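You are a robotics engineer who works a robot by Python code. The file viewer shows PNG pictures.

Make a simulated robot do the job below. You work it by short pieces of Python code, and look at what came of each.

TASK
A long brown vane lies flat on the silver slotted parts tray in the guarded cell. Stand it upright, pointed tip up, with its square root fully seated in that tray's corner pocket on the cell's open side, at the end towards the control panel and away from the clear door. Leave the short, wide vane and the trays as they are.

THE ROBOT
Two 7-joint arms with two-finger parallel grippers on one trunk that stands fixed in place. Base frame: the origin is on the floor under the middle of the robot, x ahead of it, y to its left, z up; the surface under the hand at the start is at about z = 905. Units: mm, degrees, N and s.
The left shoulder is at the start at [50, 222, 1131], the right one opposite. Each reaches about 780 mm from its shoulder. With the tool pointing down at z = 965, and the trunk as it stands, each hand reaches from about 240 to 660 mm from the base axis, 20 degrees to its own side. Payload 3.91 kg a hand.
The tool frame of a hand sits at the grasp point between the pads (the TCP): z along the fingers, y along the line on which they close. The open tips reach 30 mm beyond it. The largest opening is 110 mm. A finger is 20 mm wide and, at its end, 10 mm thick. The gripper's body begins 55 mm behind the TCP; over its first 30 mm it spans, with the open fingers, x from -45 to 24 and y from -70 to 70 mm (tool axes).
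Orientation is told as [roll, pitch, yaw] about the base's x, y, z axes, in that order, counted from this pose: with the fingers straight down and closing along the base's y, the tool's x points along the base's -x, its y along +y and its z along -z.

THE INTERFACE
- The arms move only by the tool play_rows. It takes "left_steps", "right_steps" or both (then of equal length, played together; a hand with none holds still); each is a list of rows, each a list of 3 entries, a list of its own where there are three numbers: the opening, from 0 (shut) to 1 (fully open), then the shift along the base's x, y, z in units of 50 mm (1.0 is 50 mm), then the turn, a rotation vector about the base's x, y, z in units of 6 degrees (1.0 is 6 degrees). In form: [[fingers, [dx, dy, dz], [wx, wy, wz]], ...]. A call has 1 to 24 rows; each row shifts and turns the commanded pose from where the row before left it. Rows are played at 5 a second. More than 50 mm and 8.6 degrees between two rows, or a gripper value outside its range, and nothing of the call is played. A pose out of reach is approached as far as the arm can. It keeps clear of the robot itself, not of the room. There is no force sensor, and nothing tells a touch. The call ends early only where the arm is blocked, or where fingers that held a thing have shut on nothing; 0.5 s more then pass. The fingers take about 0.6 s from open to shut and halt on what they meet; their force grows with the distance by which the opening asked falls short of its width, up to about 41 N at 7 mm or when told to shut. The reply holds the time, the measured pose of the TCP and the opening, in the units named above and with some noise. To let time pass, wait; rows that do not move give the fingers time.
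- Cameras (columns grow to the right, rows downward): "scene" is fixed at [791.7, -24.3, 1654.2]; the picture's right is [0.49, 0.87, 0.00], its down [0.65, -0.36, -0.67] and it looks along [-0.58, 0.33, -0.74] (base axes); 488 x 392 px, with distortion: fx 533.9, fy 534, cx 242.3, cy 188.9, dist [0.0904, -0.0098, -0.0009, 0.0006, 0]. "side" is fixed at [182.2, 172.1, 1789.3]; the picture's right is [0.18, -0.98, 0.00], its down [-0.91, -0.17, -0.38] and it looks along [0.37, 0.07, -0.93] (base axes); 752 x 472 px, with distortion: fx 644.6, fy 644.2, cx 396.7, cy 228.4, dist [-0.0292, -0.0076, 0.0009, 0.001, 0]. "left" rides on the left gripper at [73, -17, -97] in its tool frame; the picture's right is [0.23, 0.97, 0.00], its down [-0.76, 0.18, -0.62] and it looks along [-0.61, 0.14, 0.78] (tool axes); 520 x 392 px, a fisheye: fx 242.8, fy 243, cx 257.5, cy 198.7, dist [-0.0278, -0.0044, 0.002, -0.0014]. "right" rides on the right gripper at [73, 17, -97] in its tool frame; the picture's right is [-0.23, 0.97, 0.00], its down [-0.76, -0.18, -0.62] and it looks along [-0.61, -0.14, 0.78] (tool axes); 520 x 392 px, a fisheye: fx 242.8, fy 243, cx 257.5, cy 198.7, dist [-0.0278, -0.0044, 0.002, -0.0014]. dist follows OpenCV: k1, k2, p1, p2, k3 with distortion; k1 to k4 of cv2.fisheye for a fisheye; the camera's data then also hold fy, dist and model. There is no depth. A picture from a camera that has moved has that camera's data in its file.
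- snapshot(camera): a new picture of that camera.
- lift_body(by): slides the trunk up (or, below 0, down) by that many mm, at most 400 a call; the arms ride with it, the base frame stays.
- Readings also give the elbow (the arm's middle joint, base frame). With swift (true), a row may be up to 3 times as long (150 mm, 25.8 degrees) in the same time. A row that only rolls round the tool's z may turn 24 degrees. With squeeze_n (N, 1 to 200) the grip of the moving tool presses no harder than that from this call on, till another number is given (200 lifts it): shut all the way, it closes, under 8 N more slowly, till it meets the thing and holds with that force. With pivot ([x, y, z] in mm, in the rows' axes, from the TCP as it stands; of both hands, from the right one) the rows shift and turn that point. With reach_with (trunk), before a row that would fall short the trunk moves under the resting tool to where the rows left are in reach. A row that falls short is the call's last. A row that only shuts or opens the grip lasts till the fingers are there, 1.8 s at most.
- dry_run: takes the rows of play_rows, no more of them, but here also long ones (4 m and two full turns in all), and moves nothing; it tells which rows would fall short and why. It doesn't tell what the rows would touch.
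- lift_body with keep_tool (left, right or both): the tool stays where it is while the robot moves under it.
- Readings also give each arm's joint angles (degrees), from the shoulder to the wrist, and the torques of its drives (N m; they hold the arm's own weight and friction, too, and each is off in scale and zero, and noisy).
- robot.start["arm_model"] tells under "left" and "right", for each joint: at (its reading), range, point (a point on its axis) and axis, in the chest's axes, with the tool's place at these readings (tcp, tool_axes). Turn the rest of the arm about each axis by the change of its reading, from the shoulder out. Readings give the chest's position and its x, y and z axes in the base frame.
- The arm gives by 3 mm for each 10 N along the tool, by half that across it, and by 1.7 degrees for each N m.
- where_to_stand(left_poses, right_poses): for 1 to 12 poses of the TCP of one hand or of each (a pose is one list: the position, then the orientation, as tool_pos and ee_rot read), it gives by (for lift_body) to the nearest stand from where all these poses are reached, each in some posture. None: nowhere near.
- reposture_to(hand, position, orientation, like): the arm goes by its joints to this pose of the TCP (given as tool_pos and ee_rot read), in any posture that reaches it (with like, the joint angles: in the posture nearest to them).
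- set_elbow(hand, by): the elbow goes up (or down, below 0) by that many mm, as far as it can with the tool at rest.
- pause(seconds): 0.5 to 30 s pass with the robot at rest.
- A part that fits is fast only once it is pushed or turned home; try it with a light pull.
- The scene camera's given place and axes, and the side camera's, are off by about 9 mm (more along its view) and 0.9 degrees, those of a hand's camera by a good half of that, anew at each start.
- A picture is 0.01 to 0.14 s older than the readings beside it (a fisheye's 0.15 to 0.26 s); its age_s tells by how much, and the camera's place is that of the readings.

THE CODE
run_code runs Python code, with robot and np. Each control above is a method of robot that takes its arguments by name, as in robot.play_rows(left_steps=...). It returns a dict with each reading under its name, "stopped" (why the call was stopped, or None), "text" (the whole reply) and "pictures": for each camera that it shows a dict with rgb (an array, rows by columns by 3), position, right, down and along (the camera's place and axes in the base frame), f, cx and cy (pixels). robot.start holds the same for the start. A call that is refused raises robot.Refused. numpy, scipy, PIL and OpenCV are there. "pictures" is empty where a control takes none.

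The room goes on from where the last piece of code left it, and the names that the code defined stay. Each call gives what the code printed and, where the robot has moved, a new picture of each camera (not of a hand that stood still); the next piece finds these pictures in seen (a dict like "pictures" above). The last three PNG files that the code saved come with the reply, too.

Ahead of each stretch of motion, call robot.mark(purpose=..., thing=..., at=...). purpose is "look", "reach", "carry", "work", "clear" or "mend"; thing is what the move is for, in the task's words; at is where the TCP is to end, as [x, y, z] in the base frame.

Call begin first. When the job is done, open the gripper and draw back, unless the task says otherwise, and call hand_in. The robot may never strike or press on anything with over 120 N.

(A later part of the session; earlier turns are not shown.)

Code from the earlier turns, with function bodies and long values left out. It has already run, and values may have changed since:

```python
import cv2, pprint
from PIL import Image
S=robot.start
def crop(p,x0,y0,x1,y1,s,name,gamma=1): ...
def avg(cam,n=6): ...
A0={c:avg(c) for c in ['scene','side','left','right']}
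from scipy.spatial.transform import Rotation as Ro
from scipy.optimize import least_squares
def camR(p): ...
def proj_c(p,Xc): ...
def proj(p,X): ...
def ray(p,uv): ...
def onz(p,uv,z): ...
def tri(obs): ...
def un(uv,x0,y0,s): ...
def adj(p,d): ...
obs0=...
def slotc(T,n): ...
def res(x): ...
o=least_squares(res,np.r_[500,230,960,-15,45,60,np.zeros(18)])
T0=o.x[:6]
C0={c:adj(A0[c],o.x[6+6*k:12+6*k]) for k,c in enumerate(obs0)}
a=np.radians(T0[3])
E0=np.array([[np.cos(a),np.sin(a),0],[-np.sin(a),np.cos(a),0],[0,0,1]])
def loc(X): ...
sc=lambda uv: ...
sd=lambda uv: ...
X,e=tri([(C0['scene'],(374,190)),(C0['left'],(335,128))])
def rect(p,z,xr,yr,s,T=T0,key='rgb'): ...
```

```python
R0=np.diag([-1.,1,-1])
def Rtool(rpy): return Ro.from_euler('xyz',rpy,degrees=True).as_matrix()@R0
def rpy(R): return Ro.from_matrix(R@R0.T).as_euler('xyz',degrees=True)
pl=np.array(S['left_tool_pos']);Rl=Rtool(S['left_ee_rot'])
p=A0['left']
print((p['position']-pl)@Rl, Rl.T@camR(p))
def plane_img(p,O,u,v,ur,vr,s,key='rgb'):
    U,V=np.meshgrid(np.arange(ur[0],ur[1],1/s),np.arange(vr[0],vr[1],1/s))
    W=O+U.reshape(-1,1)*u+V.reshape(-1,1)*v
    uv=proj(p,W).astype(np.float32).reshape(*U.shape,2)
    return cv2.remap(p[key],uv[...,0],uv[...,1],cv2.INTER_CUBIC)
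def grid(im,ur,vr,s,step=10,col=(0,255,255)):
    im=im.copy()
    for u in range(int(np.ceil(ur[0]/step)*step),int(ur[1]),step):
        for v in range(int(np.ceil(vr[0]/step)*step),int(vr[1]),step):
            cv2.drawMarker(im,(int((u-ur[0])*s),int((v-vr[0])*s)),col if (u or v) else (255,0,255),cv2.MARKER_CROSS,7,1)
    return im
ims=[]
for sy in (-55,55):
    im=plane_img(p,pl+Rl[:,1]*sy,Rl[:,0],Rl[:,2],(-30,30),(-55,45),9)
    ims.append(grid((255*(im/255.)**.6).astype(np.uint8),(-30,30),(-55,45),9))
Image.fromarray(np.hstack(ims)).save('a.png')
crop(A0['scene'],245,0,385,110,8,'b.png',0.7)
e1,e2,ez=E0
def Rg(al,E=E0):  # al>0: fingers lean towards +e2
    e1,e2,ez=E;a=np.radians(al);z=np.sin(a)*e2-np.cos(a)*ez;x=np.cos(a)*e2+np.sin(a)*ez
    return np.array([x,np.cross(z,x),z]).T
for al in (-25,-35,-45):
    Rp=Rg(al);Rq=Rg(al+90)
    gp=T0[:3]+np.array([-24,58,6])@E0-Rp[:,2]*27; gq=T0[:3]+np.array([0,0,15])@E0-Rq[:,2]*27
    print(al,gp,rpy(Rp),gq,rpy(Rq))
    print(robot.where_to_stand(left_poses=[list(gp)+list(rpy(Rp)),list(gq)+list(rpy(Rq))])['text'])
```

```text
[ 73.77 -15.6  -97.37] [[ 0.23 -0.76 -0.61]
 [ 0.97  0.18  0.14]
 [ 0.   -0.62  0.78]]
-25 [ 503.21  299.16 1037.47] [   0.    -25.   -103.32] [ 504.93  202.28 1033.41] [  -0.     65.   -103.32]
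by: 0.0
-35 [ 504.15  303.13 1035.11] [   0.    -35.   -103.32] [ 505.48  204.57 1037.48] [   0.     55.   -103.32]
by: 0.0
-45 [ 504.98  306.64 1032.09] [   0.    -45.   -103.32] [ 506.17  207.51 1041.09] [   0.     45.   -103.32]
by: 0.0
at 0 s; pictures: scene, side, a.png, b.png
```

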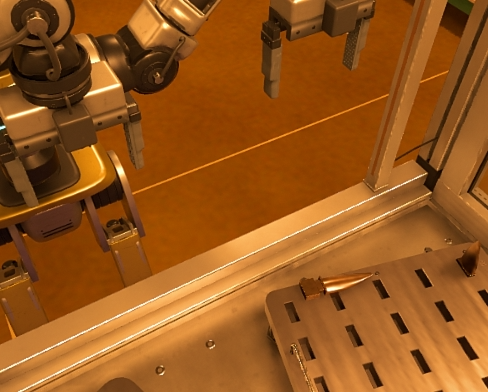

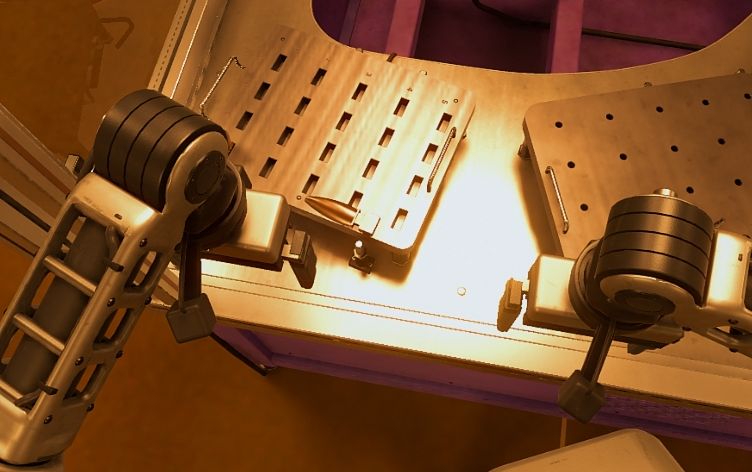

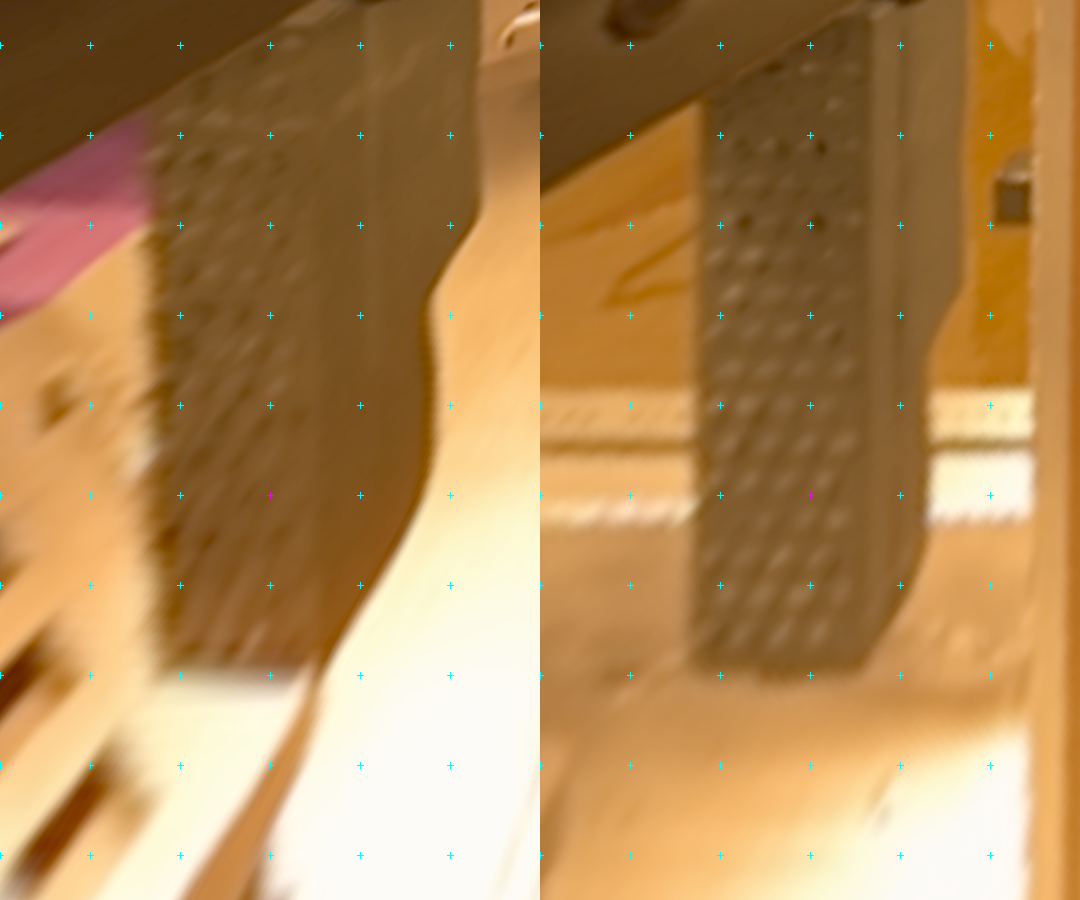

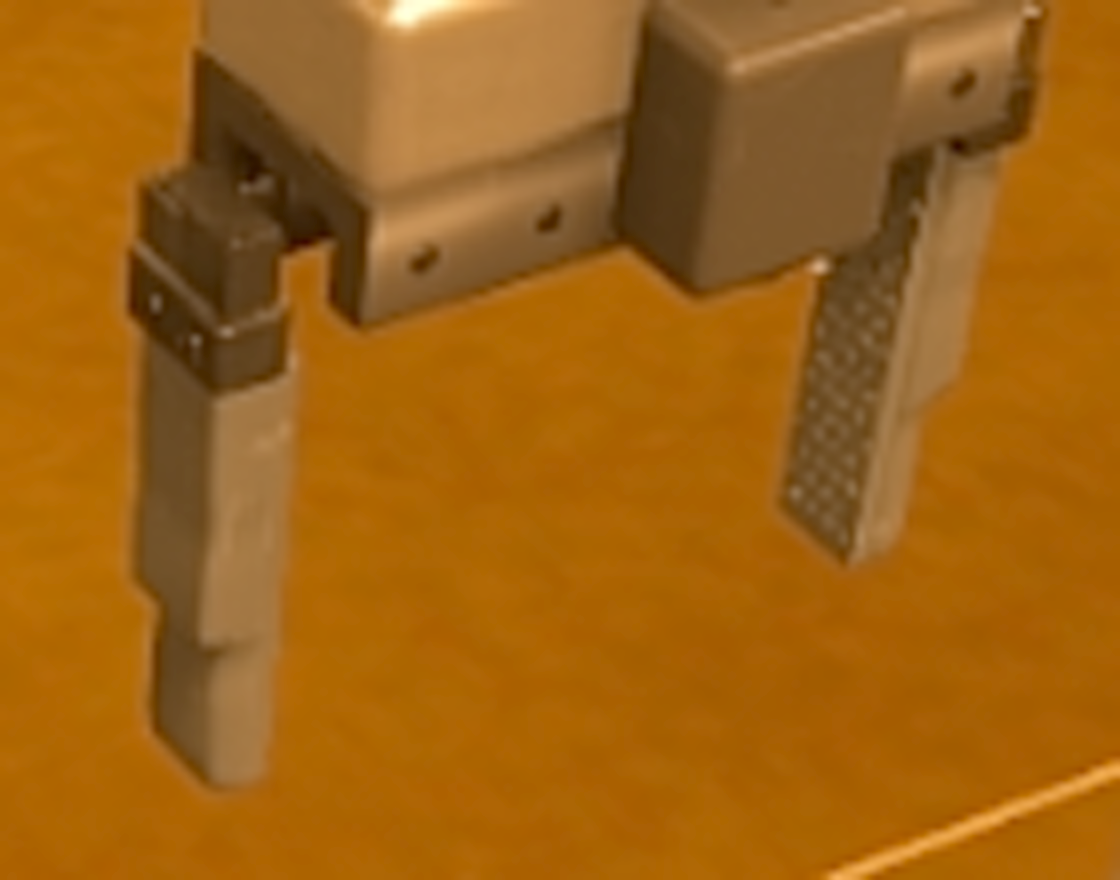

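```python
pr=np.array(S['right_tool_pos']);Rr=Rtool(S['right_ee_rot'])
def over(p,x0,y0,x1,y1,s,polys,gamma=1,cols=None):
    im=cv2.resize(p['rgb'][y0:y1,x0:x1],None,fx=s,fy=s,interpolation=cv2.INTER_CUBIC)
    im=np.ascontiguousarray((255*(im/255.)**gamma).astype(np.uint8))
    for k,P3 in enumerate(polys):
        P3=np.array(P3,float)
        c=cols[k] if cols else (0,255,255)
        if len(P3)>1:
            P3=np.vstack([np.linspace(P3[i],P3[i+1],8) for i in range(len(P3)-1)])
        uv=((proj(p,P3)-[x0,y0]+.5)*s-.5)
        if len(uv)==1: cv2.drawMarker(im,tuple(int(v) for v in uv[0].round()),c,cv2.MARKER_CROSS,11,1)
        else: cv2.polylines(im,[(uv*16).astype(np.int32)],False,c,1,cv2.LINE_AA,4)
    return im
def fing(pos,R,w,L=30,hw=10,t=10):
    out=[]
    for s in (-1,1):
        y=s*w/2;yo=s*(w/2+t)
        out.append(np.array([[hw,y,-40],[hw,y,L],[-hw,y,L],[-hw,y,-40]])@R.T+pos)
        out.append(np.array([[hw,y,L],[hw,yo,L],[-hw,yo,L],[-hw,y,L]])@R.T+pos)
    return out
F=fing(pl,Rl,110)+fing(pr,Rr,110)
Image.fromarray(over(C0['scene'],245,0,385,120,8,F,.7)).save('a.png')
Image.fromarray(over(C0['scene'],0,90,170,230,7,F,.7)).save('b.png')
Image.fromarray(np.hstack([over(C0['side'],270,220,340,310,9,F,.7),over(C0['side'],480,260,550,350,9,F,.7)])).save('c.png')
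```

```text
at 0 s; pictures: a.png, b.png, c.png
```

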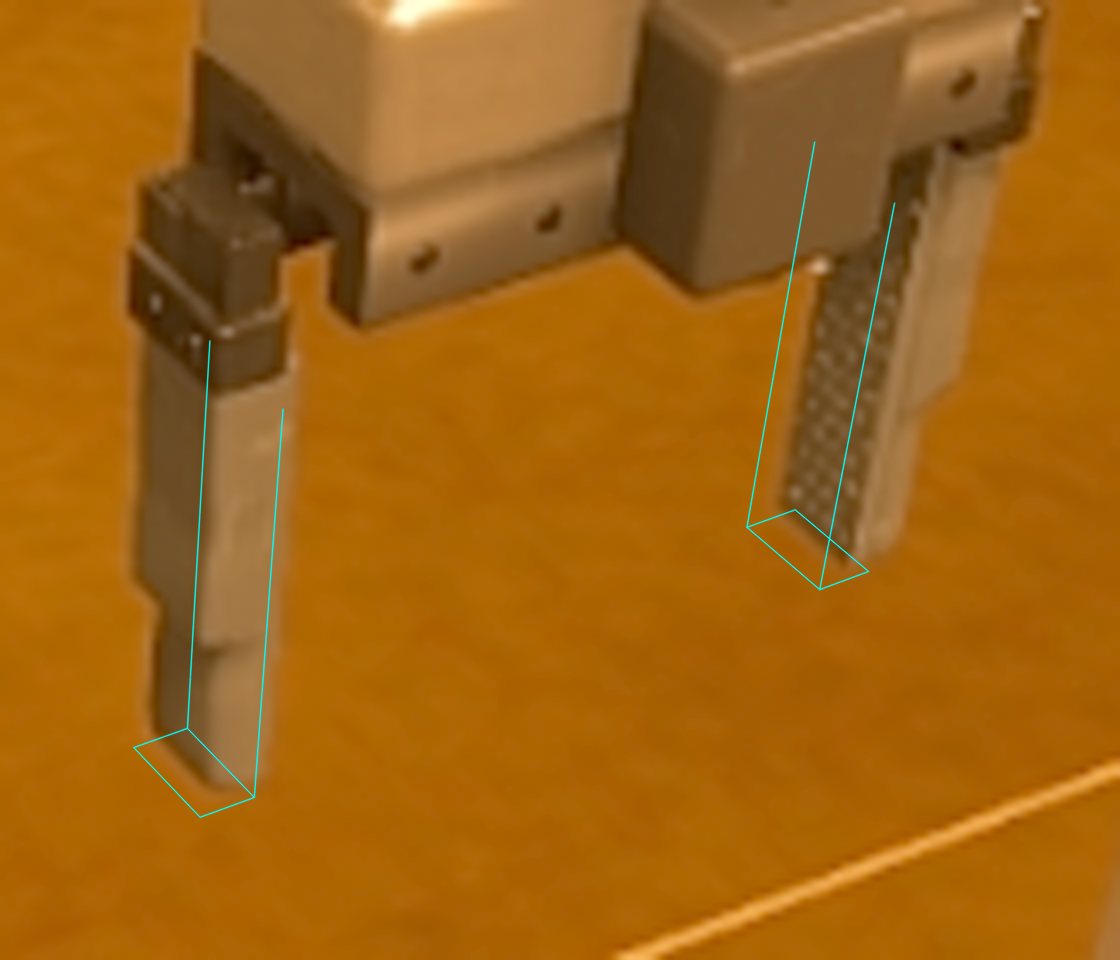

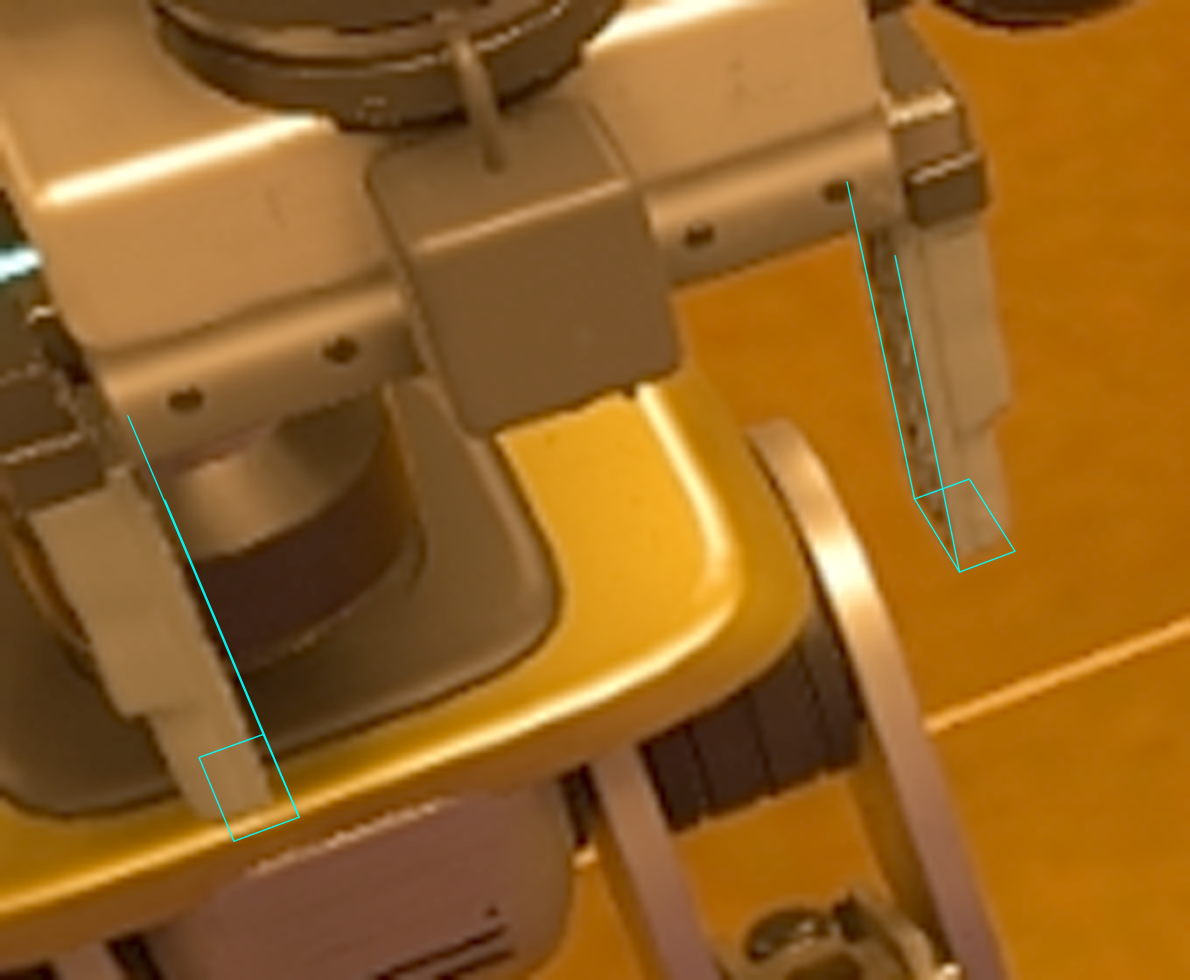

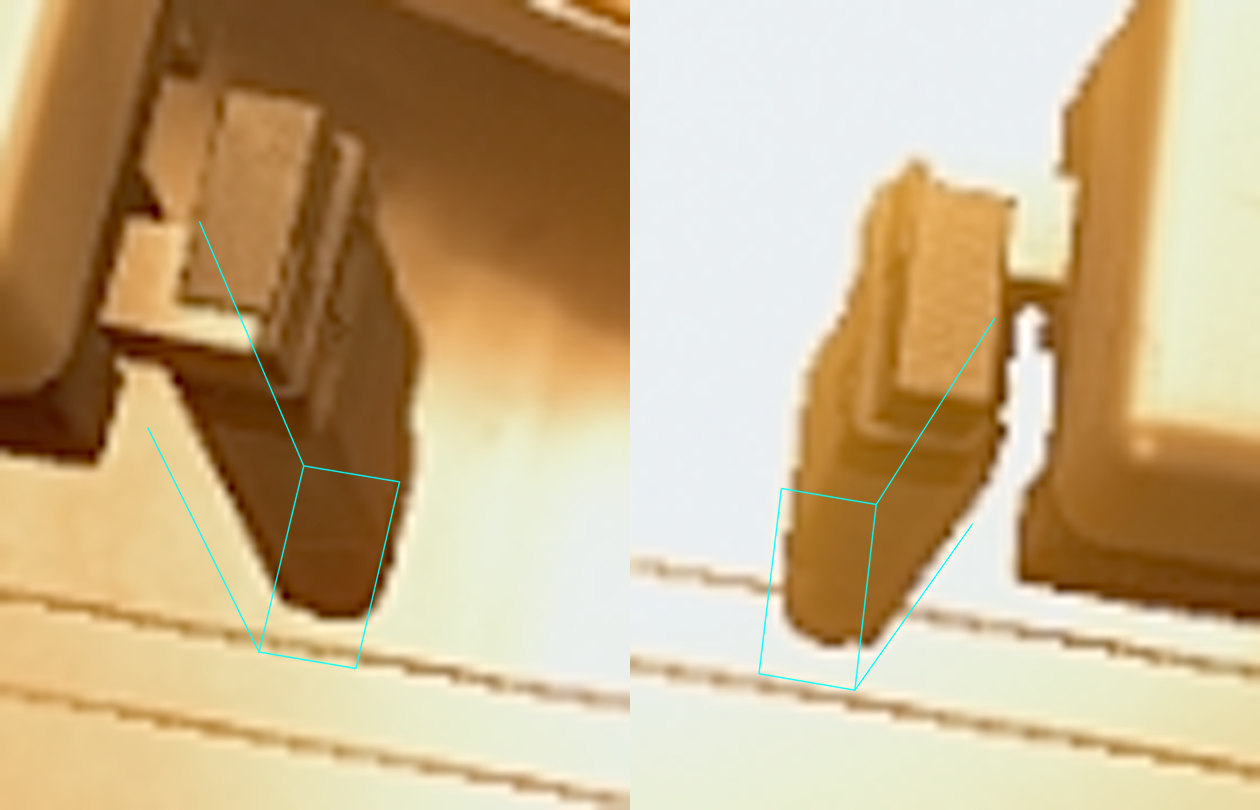

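```python
def rows_to(p0,Ra,p1,Rb,g0,g1,n,ease=True):
    s=np.linspace(0,1,n+1)
    if ease: s=0.6*(3*s**2-2*s**3)+0.4*s
    rv=Ro.from_matrix(Rb@Ra.T).as_rotvec(degrees=True);d=np.array(p1)-np.array(p0)
    return [[float(g0+(g1-g0)*s[i+1]),list(map(float,d*(s[i+1]-s[i])/50)),list(map(float,rv*(s[i+1]-s[i])/6))] for i in range(n)]
print('post foot',onz(C0['scene'],un([(908,452),(937,478),(972,462)],0,0,2.5),980))
print('sill',onz(C0['scene'],un([(0,860),(908,455),(0,932),(1065,435)],0,0,2.5),980))
for al in (-30,-38,-45):
    Rp=Rg(al);Rq=Rg(al+90)
    gp=T0[:3]+np.array([-24,58,6])@E0-Rp[:,2]*24; gq=T0[:3]+np.array([0,0,15])@E0-Rq[:,2]*24
    pre=gp+[0,0,60]
    rows=rows_to(pl,Rl,pre,Rp,1,.45,1)+rows_to(pre,Rp,gp,Rp,.45,.45,1)+rows_to(gp,Rp,pre,Rp,.25,.25,1)+rows_to(pre,Rp,gq+[0,0,45],Rq,.25,.25,1)+rows_to(gq+[0,0,45],Rq,gq,Rq,.25,.25,1)
    r=robot.dry_run(left_steps=rows);print(al,{k:v for k,v in r.items() if k!='pictures'})
AM=S['arm_model']
def fk(q,side='left'):
    m=AM[side];R=np.eye(3);t=np.zeros(3);pts=[]
    for i in range(7):
        ax=np.array(m['axis'][i]);pt=np.array(m['point'][i]);pts.append(R@pt+t)
        Ri=Ro.from_rotvec(ax/np.linalg.norm(ax)*np.radians(q[i]-m['at'][i])).as_matrix()
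        t=R@(pt-Ri@pt)+t;R=R@Ri
    return R@np.array(m['tcp'])+t,R@np.array(m['tool_axes']).T,np.array(pts)
ch=np.array([0,0,1131.6])
def ik(pos,R,q0,elz=None):
    def f(q):
        a,b,pts=fk(q);r=list(a+ch-pos)+list(Ro.from_matrix(b@R.T).as_rotvec()*200)
        if elz is not None: r.append(0.1*(pts[3][2]+ch[2]-elz))
        return np.r_[r,0.002*(q-q0)]
    rg=np.array(AM['left']['range']);o=least_squares(f,np.clip(q0,rg[:,0]+.1,rg[:,1]-.1),bounds=rg.T);return o.x,np.abs(o.fun[:6]).max()
for al in (-30,-38):
    Rp=Rg(al);Rq=Rg(al+90)
    gp=T0[:3]+np.array([-24,58,6])@E0-Rp[:,2]*24; gq=T0[:3]+np.array([0,0,15])@E0-Rq[:,2]*24
    for elz in (1150,1200,1250,1290):
        q0=np.array(AM['left']['at']);q0[6]=-80
        for g,R in((gp,Rp),(gq,Rq)):
            q,e=ik(g,R,q0,elz);pts=fk(q)[2]+ch;print(al,q.round(),round(e,1),pts[3].round(),pts[5].round());q0=q
```

```text
post foot [[347.05 483.76 980.  ]
 [375.89 485.55 980.  ]
 [375.96 515.8  980.  ]]
sill [[ 344.16 -125.54  980.  ]
 [ 349.3   481.97  980.  ]
 [ 383.93 -134.18  980.  ]
 [ 387.56  588.44  980.  ]]
-30 {'stopped': None, 'text': 'left hand would fall short: row 4, 5 (row 4: joint 1, 2 at its end (1 is at the shoulder); short by 34.0 mm and 33.0 degrees; another posture of the arm reaches the last pose; with reach_with the robot looks for a place from which the rows are in reach)', 'left hand would fall short': 'row 4, 5 (row 4: joint 1, 2 at its end (1 is at the shoulder); short by 34.0 mm and 33.0 degrees; another posture of the arm reaches the last pose; with reach_with the robot looks for a place from which the rows are in reach)'}
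-38 {'stopped': None, 'text': 'left hand would fall short: row 4, 5 (row 4: joint 1, 2 at its end (1 is at the shoulder); short by 29.0 mm and 26.0 degrees; another posture of the arm reaches the last pose; with reach_with the robot looks for a place from which the rows are in reach)', 'left hand would fall short': 'row 4, 5 (row 4: joint 1, 2 at its end (1 is at the shoulder); short by 29.0 mm and 26.0 degrees; another posture of the arm reaches the last pose; with reach_with the robot looks for a place from which the rows are in reach)'}
-45 {'stopped': None, 'text': 'left hand would fall short: row 4, 5 (row 4: joint 1, 2 at its end (1 is at the shoulder); short by 23.0 mm and 21.0 degrees; another posture of the arm reaches the last pose; with reach_with the robot looks for a place from which the rows are in reach)', 'left hand would fall short': 'row 4, 5 (row 4: joint 1, 2 at its end (1 is at the shoulder); short by 23.0 mm and 21.0 degrees; another posture of the arm reaches the last pose; with reach_with the robot looks for a place from which the rows are in reach)'}
-30 [-66. 130.  62.  68. 138. -88. -91.] 0.2 [ 240.  440. 1206.] [ 525.  392. 1198.]
-30 [ -66.  147.   67.  106.   68. -110.  -44.] 45.7 [ 290.  369. 1230.] [ 417.  118. 1164.]
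-30 [-66. 130.  62.  68. 138. -88. -91.] 0.0 [ 241.  439. 1206.] [ 525.  392. 1198.]
-30 [ -66.  147.   67.  106.   68. -110.  -44.] 45.6 [ 290.  369. 1230.] [ 417.  118. 1164.]
-30 [ -54.  137.   37.   67.  155.  -82. -101.] 0.0 [ 242.  417. 1250.] [ 525.  392. 1198.]
-30 [ -66.  147.   67.  106.   68. -110.  -44.] 45.6 [ 290.  369. 1230.] [ 417.  118. 1164.]
-30 [ -50.  142.   26.   68.  164.  -79. -106.] 0.2 [ 245.  400. 1270.] [ 525.  392. 1198.]
-30 [ -66.  147.   67.  106.   68. -110.  -44.] 45.6 [ 290.  369. 1230.] [ 417.  118. 1164.]
-38 [-66. 131.  56.  63. 149. -88. -98.] 0.2 [ 244.  437. 1206.] [ 531.  416. 1182.]
-38 [ -66.  147.   68.  103.   73. -108.  -45.] 36.0 [ 290.  369. 1230.] [ 429.  121. 1178.]
-38 [-66. 131.  56.  63. 149. -89. -98.] 0.0 [ 244.  436. 1206.] [ 531.  416. 1182.]
-38 [ -66.  147.   68.  103.   73. -108.  -45.] 36.0 [ 290.  369. 1231.] [ 429.  121. 1178.]
-38 [ -57.  137.   34.   63.  164.  -85. -107.] 0.1 [ 248.  416. 1241.] [ 531.  416. 1182.]
-38 [ -66.  147.   69.  103.   73. -108.  -45.] 35.9 [ 290.  369. 1231.] [ 429.  121. 1178.]
-38 [ -57.  137.   34.   63.  164.  -85. -107.] 0.4 [ 248.  416. 1242.] [ 531.  416. 1182.]
-38 [ -66.  147.   69.  103.   73. -108.  -45.] 35.9 [ 290.  369. 1231.] [ 429.  121. 1178.]
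at 0 s; pictures: scene, side
```

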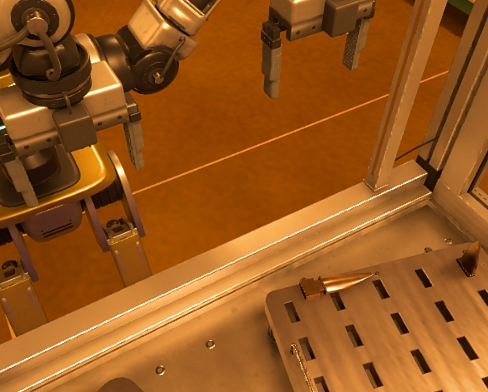

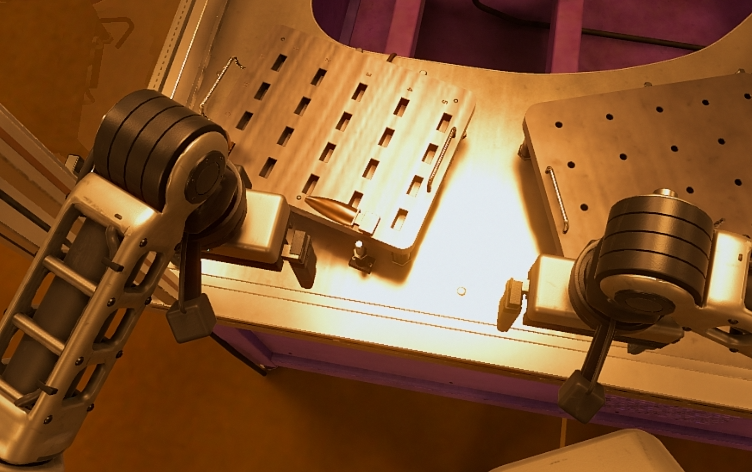

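```python
Rz=lambda a:Ro.from_euler('z',a,degrees=True).as_matrix()
def poses_rows(ps,Rs,gs):
    return [[float(gs[i+1]),list(map(float,(np.array(ps[i+1])-ps[i])/50)),list(map(float,Ro.from_matrix(Rs[i+1]@Rs[i].T).as_rotvec(degrees=True)/6))] for i in range(len(ps)-1)]
for al in (-25,-30,-35):
    Rp=Rg(al);Rq=Rg(-90-al)@Rz(180)
    gp=T0[:3]+np.array([-24,63,6])@E0-Rp[:,2]*24; gq=T0[:3]+np.array([0,0,20])@E0-Rq[:,2]*24
    print('axis after',Rq@Rp.T@e2)
    pre=gp+[0,0,50]
    ps=[pl,pre,gp,pre];Rs=[Rl,Rp,Rp,Rp]
    for s in np.linspace(0,1,7)[1:]:
        ps.append(pre+(gq+[0,0,45]-pre)*s);Rs.append(Rg(al+(-90-2*al)*s)@Rz(-180*s))
    ps.append(gq);Rs.append(Rq)
    r=robot.dry_run(left_steps=poses_rows(ps,Rs,[.4]*len(ps)));print(al,r['text'])
    for elz in (1150,1230,1290):
        q0=np.array(AM['left']['at']);q0[6]=-80
        for g,R in((gp,Rp),(gq,Rq)):
            q,e=ik(g,R,q0,elz);pts=fk(q)[2]+ch;print(al,q.round(),round(e,1),pts[3].round(),pts[4].round(),pts[5].round());q0=q.copy();q0[6]+=180
```

```text
axis after [ 0. -0.  1.]
-25 left hand would fall short: row 8, 9, 10 (row 8: joint 1, 5 at its end (1 is at the shoulder); short by 8.0 mm and 26.0 degrees; another posture of the arm reaches the last pose; with reach_with the robot looks for a place from which the rows are in reach)
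-25 [-66. 130.  64.  70. 131. -88. -88.] 0.2 [ 240.  440. 1206.] [ 334.  434. 1210.] [ 522.  381. 1207.]
-25 [-66. 128.  55.  72. 164. -80.  83.] 35.2 [ 233.  447. 1201.] [ 327.  444. 1192.] [ 515.  400. 1159.]
-25 [-59. 133.  51.  69. 140. -84. -92.] 0.0 [ 239.  431. 1230.] [ 333.  427. 1228.] [ 523.  381. 1207.]
-25 [-66. 128.  55.  71. 164. -80.  83.] 35.4 [ 234.  447. 1201.] [ 327.  444. 1192.] [ 515.  400. 1159.]
-25 [ -47.  145.   21.   69.  164.  -77. -106.] 0.0 [ 245.  388. 1285.] [ 338.  394. 1270.] [ 523.  381. 1207.]
-25 [-66. 128.  55.  71. 164. -80.  83.] 35.5 [ 234.  447. 1201.] [ 328.  444. 1192.] [ 516.  399. 1160.]
axis after [ 0. -0.  1.]
-30 left hand would fall short: row 8, 9, 10 (row 8: joint 1, 5 at its end (1 is at the shoulder); short by 5.0 mm and 15.0 degrees; another posture of the arm reaches the last pose; with reach_with the robot looks for a place from which the rows are in reach)
-30 [-66. 130.  61.  67. 138. -88. -92.] 0.2 [ 241.  439. 1206.] [ 335.  438. 1208.] [ 526.  397. 1198.]
-30 [-66. 130.  54.  69. 164. -81.  82.] 23.7 [ 242.  439. 1204.] [ 336.  437. 1195.] [ 524.  395. 1162.]
-30 [-59. 133.  47.  66. 147. -85. -97.] 0.0 [ 241.  429. 1230.] [ 336.  431. 1226.] [ 526.  397. 1198.]
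-30 [-66. 130.  54.  69. 164. -81.  82.] 23.9 [ 242.  439. 1204.] [ 336.  437. 1195.] [ 524.  395. 1162.]
-30 [ -51.  142.   25.   67.  164.  -80. -107.] 0.2 [ 246.  401. 1268.] [ 339.  409. 1255.] [ 526.  397. 1198.]
-30 [-66. 130.  54.  69. 164. -81.  82.] 24.0 [ 242.  439. 1204.] [ 336.  437. 1196.] [ 524.  395. 1162.]
axis after [ 0. -0.  1.]
-35 left hand would fall short: row 9, 10 (row 9: joint 1, 5 at its end (1 is at the shoulder); short by 7.0 mm and 19.0 degrees; another posture of the arm reaches the last pose; with reach_with the robot looks for a place from which the rows are in reach)
-35 [-66. 130.  58.  63. 145. -89. -97.] 0.2 [ 243.  438. 1206.] [ 337.  442. 1205.] [ 530.  412. 1188.]
-35 [-66. 133.  53.  66. 164. -83.  81.] 13.1 [ 250.  430. 1208.] [ 344.  429. 1199.] [ 533.  390. 1165.]
-35 [ -59.  134.   43.   63.  155.  -86. -102.] 0.0 [ 245.  426. 1230.] [ 339.  433. 1223.] [ 530.  412. 1188.]
-35 [-66. 133.  53.  66. 164. -83.  81.] 13.3 [ 251.  430. 1208.] [ 344.  429. 1199.] [ 533.  390. 1165.]
-35 [ -55.  139.   31.   64.  164.  -83. -107.] 0.4 [ 248.  411. 1251.] [ 341.  422. 1239.] [ 530.  412. 1189.]
-35 [-66. 133.  53.  66. 164. -83.  81.] 13.4 [ 251.  429. 1208.] [ 345.  429. 1199.] [ 533.  389. 1166.]
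at 0 s; pictures: scene, side
```

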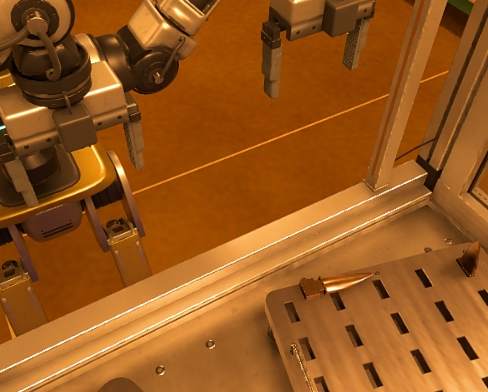

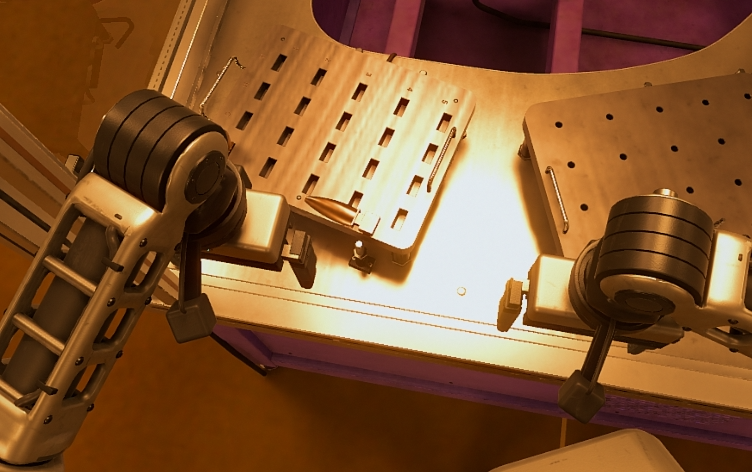

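```python
al=-30
Rp=Rg(al);gp=T0[:3]+np.array([-24,63,6])@E0-Rp[:,2]*24
RqA=Rg(al+90);gqA=T0[:3]+np.array([0,0,20])@E0-RqA[:,2]*24
RqB=Rg(-90-al)@Rz(180);gqB=T0[:3]+np.array([0,0,20])@E0-RqB[:,2]*24
rg=np.array(AM['left']['range']);rng=np.random.default_rng(0)
for name,g,R in(('pick',gp,Rp),('A',gqA,RqA),('B',gqB,RqB)):
    for elz in (1030,1080,1130,1180,1230):
        sols=[]
        for k in range(14):
            q0=rng.uniform(rg[:,0],rg[:,1]);q0[0]=90;q0[1]=20
            q,e=ik(g,R,q0,elz);pts=fk(q)[2]+ch
            if e<.5 and abs(pts[3][2]-elz)<8 and not any(np.abs(q-s).max()<15 for s in sols):
                sols.append(q);print(name,q.round(),pts[3].round(),pts[4].round(),pts[5].round())
```

```text
pick [  73.   45.  -42.   66.   95. -114.  -79.] [ 264.  423. 1080.] [ 353.  426. 1112.] [ 526.  397. 1198.]
pick [ 73.  45. -42.  66. -85. 114. 101.] [ 264.  423. 1080.] [ 353.  426. 1112.] [ 526.  397. 1198.]
pick [ 88.  52. -72.  66. -67. 102.  97.] [ 250.  444. 1130.] [ 342.  442. 1150.] [ 526.  397. 1198.]
pick [  88.   52.  -72.   66.  113. -102.  -83.] [ 250.  444. 1130.] [ 342.  442. 1150.] [ 526.  397. 1198.]
pick [ 105.   52. -103.   66.  -51.   93.   92.] [ 242.  445. 1180.] [ 336.  443. 1188.] [ 526.  397. 1198.]
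pick [ 105.   52. -103.   66.  129.  -93.  -88.] [ 242.  445. 1180.] [ 336.  443. 1188.] [ 526.  397. 1198.]
pick [ 121.   47. -133.   66.  147.  -85.  -97.] [ 241.  429. 1230.] [ 336.  431. 1226.] [ 526.  397. 1198.]
pick [111. -10. 113.  66.  77. 109.  28.] [ 330.  188. 1230.] [ 402.  248. 1226.] [ 526.  397. 1198.]
pick [ 121.   47. -133.   66.  -33.   85.   83.] [ 241.  429. 1230.] [ 335.  431. 1226.] [ 526.  397. 1198.]
A [ 112.   14. -120.   87. -104.  115.  138.] [ 325.  277. 1232.] [ 383.  207. 1206.] [ 468.   46. 1134.]
B [ 63.  33. -22.  56. -76. 115. -76.] [ 284.  380. 1034.] [ 374.  397. 1056.] [ 553.  406. 1134.]
B [  63.   33.  -22.   56.  104. -115.  104.] [ 284.  380. 1034.] [ 374.  397. 1056.] [ 553.  406. 1134.]
B [ 74.  44. -55.  56. -52. 103. -83.] [ 270.  417. 1080.] [ 363.  426. 1092.] [ 553.  406. 1134.]
B [  74.   44.  -55.   56.  128. -103.   97.] [ 270.  417. 1080.] [ 363.  426. 1092.] [ 553.  406. 1134.]
B [ 89.  48. -88.  56. -31.  95. -92.] [ 265.  429. 1130.] [ 359.  435. 1131.] [ 553.  406. 1134.]
B [ 89.  48. -88.  56. 149. -95.  88.] [ 265.  428. 1130.] [ 360.  435. 1131.] [ 553.  406. 1134.]
B [ 105.   45. -121.   56.  -10.   91. -103.] [ 268.  419. 1180.] [ 362.  428. 1170.] [ 553.  406. 1134.]
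B [ 113.    3.  141.   56.   76.  115. -140.] [ 330.  252. 1231.] [ 410.  297. 1210.] [ 553.  406. 1134.]
at 0 s; pictures: none, as the robot has not moved
```

```python
def swivel(pts):
    s=pts[1];w=pts[5];e=pts[3];u=(w-s)/np.linalg.norm(w-s);d=np.array([0,0,-1.]);d-=u*(d@u);d/=np.linalg.norm(d);l=np.cross(u,d)
    return np.degrees(np.arctan2((e-s)@l,(e-s)@d))
def iks(pos,R,q0,sw,dz=0):
    c=ch+[0,0,dz]
    def f(q):
        a,b,pts=fk(q);return np.r_[a+c-pos,Ro.from_matrix(b@R.T).as_rotvec()*200,((swivel(pts)-sw+180)%360-180)]
    o=least_squares(f,q0,method='lm');return o.x,np.abs(o.fun).max()
for dz in (0,100):
  for name,g,R in(('pick',gp,Rp),('A',gqA,RqA),('B',gqB,RqB)):
    q0=np.array([88,52,-72,66,113,-102,-83. if name!='B' else 90])
    if name=='A': q0=np.array([88,20,-80,86,90,-120,-40.])
    for sw in (150,120,90,60,40,20,0,-30):
        q,e=iks(g,R,q0,sw,dz);q0=q;pts=fk(q)[2]+ch+[0,0,dz]
        print(dz,name,sw,q.round(),'margin',np.minimum(q-rg[:,0],rg[:,1]-q).min().round(),pts[3].round(),pts[4].round(),pts[5].round(),round(e,1))
```

```text
0 pick 150 [ 132.   31. -168.   66.  177.  -79. -115.] margin -21.0 [ 253.  373. 1289.] [ 345.  388. 1271.] [ 526.  397. 1198.] 0.0
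0 pick 120 [ 123.   46. -137.   66.  150.  -84.  -98.] margin 10.0 [ 242.  425. 1237.] [ 336.  428. 1231.] [ 526.  397. 1198.] 0.0
0 pick 90 [100.  53. -94.  66. 124. -95. -86.] margin 20.0 [ 244.  446. 1166.] [ 337.  444. 1177.] [ 526.  397. 1198.] 0.0
0 pick 60 [  77.   48.  -50.   66.  101. -110.  -80.] margin 5.0 [ 259.  431. 1094.] [ 349.  432. 1123.] [ 526.  397. 1198.] 0.0
0 pick 40 [  67.   39.  -27.   66.   84. -121.  -79.] margin -6.0 [ 275.  403. 1057.] [ 361.  411. 1094.] [ 526.  397. 1198.] 0.0
0 pick 20 [  63.   29.   -8.   66.   65. -132.  -83.] margin -17.0 [ 293.  364. 1032.] [ 375.  381. 1076.] [ 526.  397. 1198.] 0.0
0 pick 0 [  63.   18.    9.   66.   42. -141.  -93.] margin -26.0 [ 311.  318. 1023.] [ 388.  346. 1069.] [ 526.  397. 1198.] 0.0
0 pick -30 [  69.    3.   33.   66.   -5. -146. -119.] margin -31.0 [ 333.  250. 1042.] [ 405.  295. 1084.] [ 526.  397. 1198.] 0.0
0 A 150 [ 126.    1. -143.   87.   96.  -96.  -41.] margin 4.0 [ 300.  218. 1294.] [ 364.  163. 1251.] [ 468.   46. 1134.] 0.0
0 A 120 [ 111.   15. -118.   87.   74. -117.  -43.] margin -2.0 [ 327.  280. 1226.] [ 384.  209. 1201.] [ 468.   46. 1134.] 0.0
0 A 90 [  90.   20.  -90.   87.   44. -134.  -56.] margin -19.0 [ 337.  303. 1133.] [ 392.  226. 1133.] [ 468.   46. 1134.] 0.0
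0 A 60 [  70.   15.  -61.   87.    0. -143.  -85.] margin -28.0 [ 328.  280. 1040.] [ 385.  209. 1065.] [ 468.   46. 1134.] 0.0
0 A 40 [  59.    6.  -45.   87.  -30. -139. -106.] margin -24.0 [312. 242. 990.] [ 373.  181. 1029.] [ 468.   46. 1134.] 0.0
0 A 20 [  51.   -4.  -30.   87.  -55. -129. -121.] margin -14.0 [290. 190. 958.] [ 357.  143. 1005.] [ 468.   46. 1134.] 0.0
0 A 0 [  46.  -17.  -16.   87.  -73. -117. -128.] margin -2.0 [266. 131. 947.] [339. 100. 997.] [ 468.   46. 1134.] 0.0
0 A -30 [  44.  -37.    6.   87.  -96.  -96. -130.] margin -14.0 [229.  45. 972.] [ 313.   37. 1015.] [ 468.   46. 1134.] 0.0
0 B 150 [ 118.   31. -163.   56.  202.  -92.   60.] margin -38.0 [ 286.  372. 1237.] [ 375.  391. 1214.] [ 553.  406. 1134.] 0.0
0 B 120 [ 109.   43. -130.   56.  176.  -90.   74.] margin -12.0 [ 271.  413. 1193.] [ 364.  423. 1180.] [ 553.  406. 1134.] 0.0
0 B 90 [ 90.  48. -90.  56. 150. -94.  88.] margin 14.0 [ 265.  428. 1133.] [ 360.  435. 1133.] [ 553.  406. 1134.] 0.0
0 B 60 [  72.   43.  -50.   56.  125. -104.   98.] margin 11.0 [ 271.  414. 1073.] [ 364.  423. 1087.] [ 553.  406. 1134.] 0.0
0 B 40 [  65.   36.  -28.   56.  109. -112.  103.] margin 3.0 [ 281.  388. 1041.] [ 371.  404. 1062.] [ 553.  406. 1134.] 0.0
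0 B 20 [  61.   27.   -8.   56.   92. -122.  105.] margin -7.0 [ 293.  355. 1020.] [ 381.  377. 1046.] [ 553.  406. 1134.] 0.0
0 B 0 [  61.   18.    9.   56.   74. -131.  103.] margin -16.0 [ 307.  316. 1013.] [ 392.  347. 1040.] [ 553.  406. 1134.] 0.0
0 B -30 [  67.    5.   35.   56.   39. -143.   92.] margin -28.0 [ 328.  260. 1029.] [ 408.  303. 1052.] [ 553.  406. 1134.] 0.0
100 pick 150 [ 120.   34. -165.   68.  175.  -68. -119.] margin -18.0 [ 276.  383. 1341.] [ 362.  396. 1305.] [ 526.  397. 1198.] 0.0
100 pick 120 [ 109.   48. -132.   68.  145.  -74. -102.] margin 15.0 [ 254.  432. 1288.] [ 346.  433. 1264.] [ 526.  397. 1198.] 0.0
100 pick 90 [ 85.  53. -88.  68. 118. -87. -91.] margin 28.0 [ 243.  449. 1215.] [ 337.  446. 1209.] [ 526.  397. 1198.] 0.0
100 pick 60 [  61.   47.  -45.   68.   93. -103.  -86.] margin 12.0 [ 245.  429. 1142.] [ 339.  430. 1154.] [ 526.  397. 1198.] 0.0
100 pick 40 [  53.   38.  -22.   68.   77. -114.  -87.] margin 1.0 [ 254.  397. 1103.] [ 345.  406. 1124.] [ 526.  397. 1198.] 0.0
100 pick 20 [  50.   27.   -4.   68.   57. -125.  -92.] margin -10.0 [ 268.  355. 1077.] [ 356.  375. 1105.] [ 526.  397. 1198.] 0.0
100 pick 0 [  51.   16.   12.   68.   35. -133. -102.] margin -18.0 [ 284.  308. 1068.] [ 368.  339. 1098.] [ 526.  397. 1198.] 0.0
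100 pick -30 [  58.    1.   37.   68.   -7. -137. -125.] margin -22.0 [ 311.  240. 1088.] [ 388.  287. 1113.] [ 526.  397. 1198.] 0.0
100 A 150 [ 113.   -2. -147.   83.   92.  -91.  -32.] margin -0.0 [ 330.  202. 1334.] [ 386.  152. 1276.] [ 468.   46. 1134.] 0.0
100 A 120 [  99.   12. -123.   83.   69. -111.  -36.] margin 4.0 [ 342.  268. 1269.] [ 395.  201. 1229.] [ 468.   46. 1134.] 0.0
100 A 90 [  80.   18.  -95.   83.   41. -127.  -49.] margin -12.0 [ 334.  297. 1182.] [ 389.  222. 1164.] [ 468.   46. 1134.] 0.0
100 A 60 [  60.   15.  -66.   83.    2. -134.  -74.] margin -19.0 [ 308.  282. 1094.] [ 370.  212. 1100.] [ 468.   46. 1134.] 0.0
100 A 40 [  49.    8.  -49.   83.  -25. -132.  -92.] margin -17.0 [ 283.  249. 1047.] [ 351.  187. 1065.] [ 468.   46. 1134.] 0.0
100 A 20 [  40.   -2.  -33.   83.  -49. -124. -105.] margin -9.0 [ 256.  202. 1016.] [ 331.  152. 1043.] [ 468.   46. 1134.] 0.0
100 A 0 [  35.  -14.  -19.   83.  -67. -112. -113.] margin 3.0 [ 230.  146. 1006.] [ 312.  111. 1035.] [ 468.   46. 1134.] 0.0
100 A -30 [  32.  -33.    3.   83.  -90.  -92. -117.] margin -10.0 [ 199.   62. 1029.] [ 290.   49. 1052.] [ 468.   46. 1134.] 0.0
100 B 150 [ 104.   32. -157.   52.  200.  -88.   53.] margin -36.0 [ 304.  373. 1275.] [ 389.  392. 1239.] [ 553.  406. 1134.] 0.0
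100 B 120 [  94.   42. -124.   52.  172.  -86.   66.] margin -8.0 [ 283.  408. 1236.] [ 373.  420. 1208.] [ 553.  406. 1134.] 0.0
100 B 90 [ 77.  45. -85.  52. 145. -91.  79.] margin 19.0 [ 269.  419. 1182.] [ 361.  428. 1166.] [ 553.  406. 1134.] 0.0
100 B 60 [  61.   40.  -47.   52.  119. -101.   87.] margin 14.0 [ 265.  402. 1128.] [ 358.  415. 1123.] [ 553.  406. 1134.] 0.0
100 B 40 [  55.   33.  -25.   52.  102. -109.   90.] margin 6.0 [ 268.  377. 1100.] [ 361.  395. 1100.] [ 553.  406. 1134.] 0.0
100 B 20 [  52.   25.   -6.   52.   84. -118.   91.] margin -3.0 [ 276.  345. 1081.] [ 367.  370. 1086.] [ 553.  406. 1134.] 0.0
100 B 0 [  53.   16.   12.   52.   64. -127.   88.] margin -12.0 [ 288.  309. 1074.] [ 376.  342. 1080.] [ 553.  406. 1134.] 0.0
100 B -30 [  58.    5.   38.   52.   29. -136.   76.] margin -21.0 [ 309.  259. 1089.] [ 393.  302. 1092.] [ 553.  406. 1134.] 0.0
at 0 s; pictures: none, as the robot has not moved
```

```python
qs=np.array(AM['left']['at']);pts=fk(qs)[2]+ch
ax6=np.array(AM['left']['axis'][5]);ax5=np.array(AM['left']['axis'][4]);n5=np.cross(ax5,ax6)
pol=[[pts[4],pts[5]]]
for t in (0.2,.5,.8,1):
    c=pts[4]+(pts[5]-pts[4])*t
    pol.append([c+35*(np.cos(a)*ax6+np.sin(a)*n5) for a in np.linspace(0,2*np.pi,25)])
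post=[[[x,y,982],[x,y,1500]] for x,y in((347,485),(376,485),(376,515))]
Image.fromarray(over(C0['side'],0,60,330,472,3,pol+post,.7)).save('a.png')
Image.fromarray(over(C0['left'],260,60,520,392,3,post,.7)).save('b.png')
Image.fromarray(over(C0['scene'],330,0,488,220,4,post,.7)).save('c.png')
for al in (-30,-35):
    Rp=Rg(al);gp=T0[:3]+np.array([-24,63,6])@E0-Rp[:,2]*24
    RqB=Rg(-90-al)@Rz(180);gqB=T0[:3]+np.array([0,0,20])@E0-RqB[:,2]*24
    for name,g,R,q0 in(('pre',gp+[0,0,60],Rp,[-50,145,20,66,-10,80,70]),('pick',gp,Rp,[-50,145,20,66,-10,80,70]),('B',gqB,RqB,[-63,146,22,56,17,92,-117])):
        for sw in (150,140,130,120):
            q,e=iks(g,R,np.array(q0,float),sw,0);pts=fk(q)[2]+ch
            print(al,name,sw,q.round(),'margin',np.minimum(q-rg[:,0],rg[:,1]-q).min().round(1),pts[3].round(),pts[4].round(),pts[5].round(),round(e,1))
q1,e=iks(gp+[0,0,60],Rp,np.array([-50,145,20,66,-10,80,70.]),140)
u=(gp+[0,0,60]-pl);u/=np.linalg.norm(u)
for s in np.linspace(0,1,11):
    a,R,pts=fk(qs+(q1-qs)*s);a=a+ch;d=a-pl
    print(round(s,1),a.round(),round(np.linalg.norm(d-u*(d@u))),R[:,2],(pts[5]+ch).round())
```

```text
-30 pre 150 [-43. 151.  12.  62.  -1.  87.  68.] margin -3.7 [ 244.  364. 1308.] [ 337.  382. 1304.] [ 526.  397. 1258.] 0.0
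-30 pre 140 [-45. 146.  21.  62. -10.  88.  73.] margin 1.1 [ 240.  383. 1295.] [ 334.  396. 1294.] [ 526.  397. 1258.] 0.0
-30 pre 130 [-48. 141.  31.  62. -19.  89.  78.] margin 5.7 [ 238.  400. 1279.] [ 332.  409. 1282.] [ 526.  397. 1258.] 0.0
-30 pre 120 [-52. 137.  43.  62. -27.  91.  83.] margin 9.7 [ 238.  414. 1261.] [ 332.  420. 1267.] [ 526.  397. 1258.] 0.0
-30 pick 150 [-48. 149.  12.  66.  -3.  79.  65.] margin -1.7 [ 253.  373. 1289.] [ 345.  388. 1271.] [ 526.  397. 1198.] 0.0
-30 pick 140 [-50. 144.  22.  66. -12.  80.  71.] margin 3.5 [ 248.  393. 1275.] [ 341.  404. 1260.] [ 526.  397. 1198.] 0.0
-30 pick 130 [-53. 139.  32.  66. -22.  81.  76.] margin 8.3 [ 244.  411. 1257.] [ 338.  417. 1247.] [ 526.  397. 1198.] 0.0
-30 pick 120 [-57. 134.  43.  66. -30.  84.  82.] margin 8.6 [ 242.  425. 1237.] [ 336.  428. 1231.] [ 526.  397. 1198.] 0.0
-30 B 150 [ -62.  149.   17.   56.   22.   92. -120.] margin -1.6 [ 285.  372. 1237.] [ 375.  391. 1214.] [ 553.  406. 1134.] 0.0
-30 B 140 [ -64.  144.   28.   56.   14.   91. -115.] margin 2.1 [ 280.  388. 1225.] [ 371.  404. 1205.] [ 553.  406. 1134.] 0.0
-30 B 130 [ -67.  140.   38.   56.    5.   90. -111.] margin -1.0 [ 275.  402. 1210.] [ 367.  414. 1193.] [ 553.  406. 1134.] 0.0
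-30 B 120 [ -71.  137.   50.   56.   -4.   90. -106.] margin -5.3 [ 271.  413. 1193.] [ 364.  423. 1180.] [ 553.  406. 1134.] 0.0
-35 pre 150 [-46. 150.  11.  59.   3.  90.  66.] margin -2.6 [ 249.  369. 1298.] [ 341.  390. 1294.] [ 530.  412. 1248.] 0.0
-35 pre 140 [-47. 145.  21.  59.  -6.  90.  71.] margin 2.0 [ 245.  387. 1286.] [ 338.  404. 1284.] [ 530.  412. 1248.] 0.0
-35 pre 130 [-50. 141.  31.  59. -15.  91.  76.] margin 6.4 [ 242.  403. 1271.] [ 336.  416. 1272.] [ 530.  412. 1248.] 0.0
-35 pre 120 [-54. 137.  43.  59. -23.  93.  81.] margin 10.2 [ 241.  416. 1253.] [ 335.  426. 1259.] [ 530.  412. 1248.] 0.0
-35 pick 150 [-50. 148.  12.  63.   1.  82.  63.] margin -0.6 [ 258.  378. 1278.] [ 349.  397. 1260.] [ 530.  412. 1188.] 0.0
-35 pick 140 [-52. 143.  22.  63.  -8.  83.  68.] margin 4.3 [ 252.  397. 1265.] [ 344.  411. 1250.] [ 530.  412. 1188.] 0.0
-35 pick 130 [-55. 138.  32.  63. -17.  84.  74.] margin 8.9 [ 248.  413. 1248.] [ 341.  423. 1237.] [ 530.  412. 1188.] 0.0
-35 pick 120 [-60. 134.  44.  63. -26.  86.  79.] margin 6.3 [ 244.  427. 1228.] [ 338.  434. 1222.] [ 530.  412. 1188.] 0.0
-35 B 150 [ -59.  149.   17.   58.   19.   89. -119.] margin -2.3 [ 281.  369. 1249.] [ 372.  386. 1228.] [ 551.  397. 1150.] 0.0
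-35 B 140 [ -61.  145.   27.   58.   10.   88. -114.] margin 2.1 [ 276.  386. 1237.] [ 367.  399. 1218.] [ 551.  397. 1150.] 0.0
-35 B 130 [ -64.  141.   37.   58.    1.   88. -109.] margin 1.9 [ 271.  401. 1221.] [ 364.  410. 1206.] [ 551.  397. 1150.] 0.0
-35 B 120 [ -68.  137.   49.   58.   -8.   88. -104.] margin -2.4 [ 268.  413. 1203.] [ 361.  420. 1192.] [ 551.  397. 1150.] 0.0
0.0 [ 339.  344. 1264.] 1 [ 0.  0. -1.] [ 339.  344. 1454.]
0.1 [ 429.  376. 1263.] 76 [ 0.34  0.13 -0.93] [ 364.  352. 1440.]
0.2 [ 508.  410. 1284.] 158 [ 0.62  0.26 -0.74] [ 389.  360. 1424.]
0.3 [ 570.  427. 1320.] 228 [ 0.83  0.32 -0.46] [ 412.  367. 1406.]
0.4 [ 615.  419. 1353.] 277 [ 0.96  0.23 -0.18] [ 433.  375. 1387.]
0.5 [ 644.  385. 1367.] 297 [1.   0.01 0.01] [ 454.  382. 1366.]
0.6 [ 654.  336. 1350.] 287 [ 0.96 -0.28  0.03] [ 472.  389. 1344.]
0.7 [ 646.  290. 1300.] 246 [ 0.83 -0.55 -0.12] [ 489.  395. 1322.]
0.8 [ 616.  265. 1226.] 178 [ 0.59 -0.72 -0.38] [ 504.  401. 1298.]
0.9 [ 567.  271. 1150.] 91 [ 0.26 -0.71 -0.65] [ 518.  407. 1273.]
1.0 [ 505.  306. 1093.] 0 [-0.13 -0.56 -0.82] [ 530.  412. 1248.]
at 0 s; pictures: a.png, b.png, c.png
```

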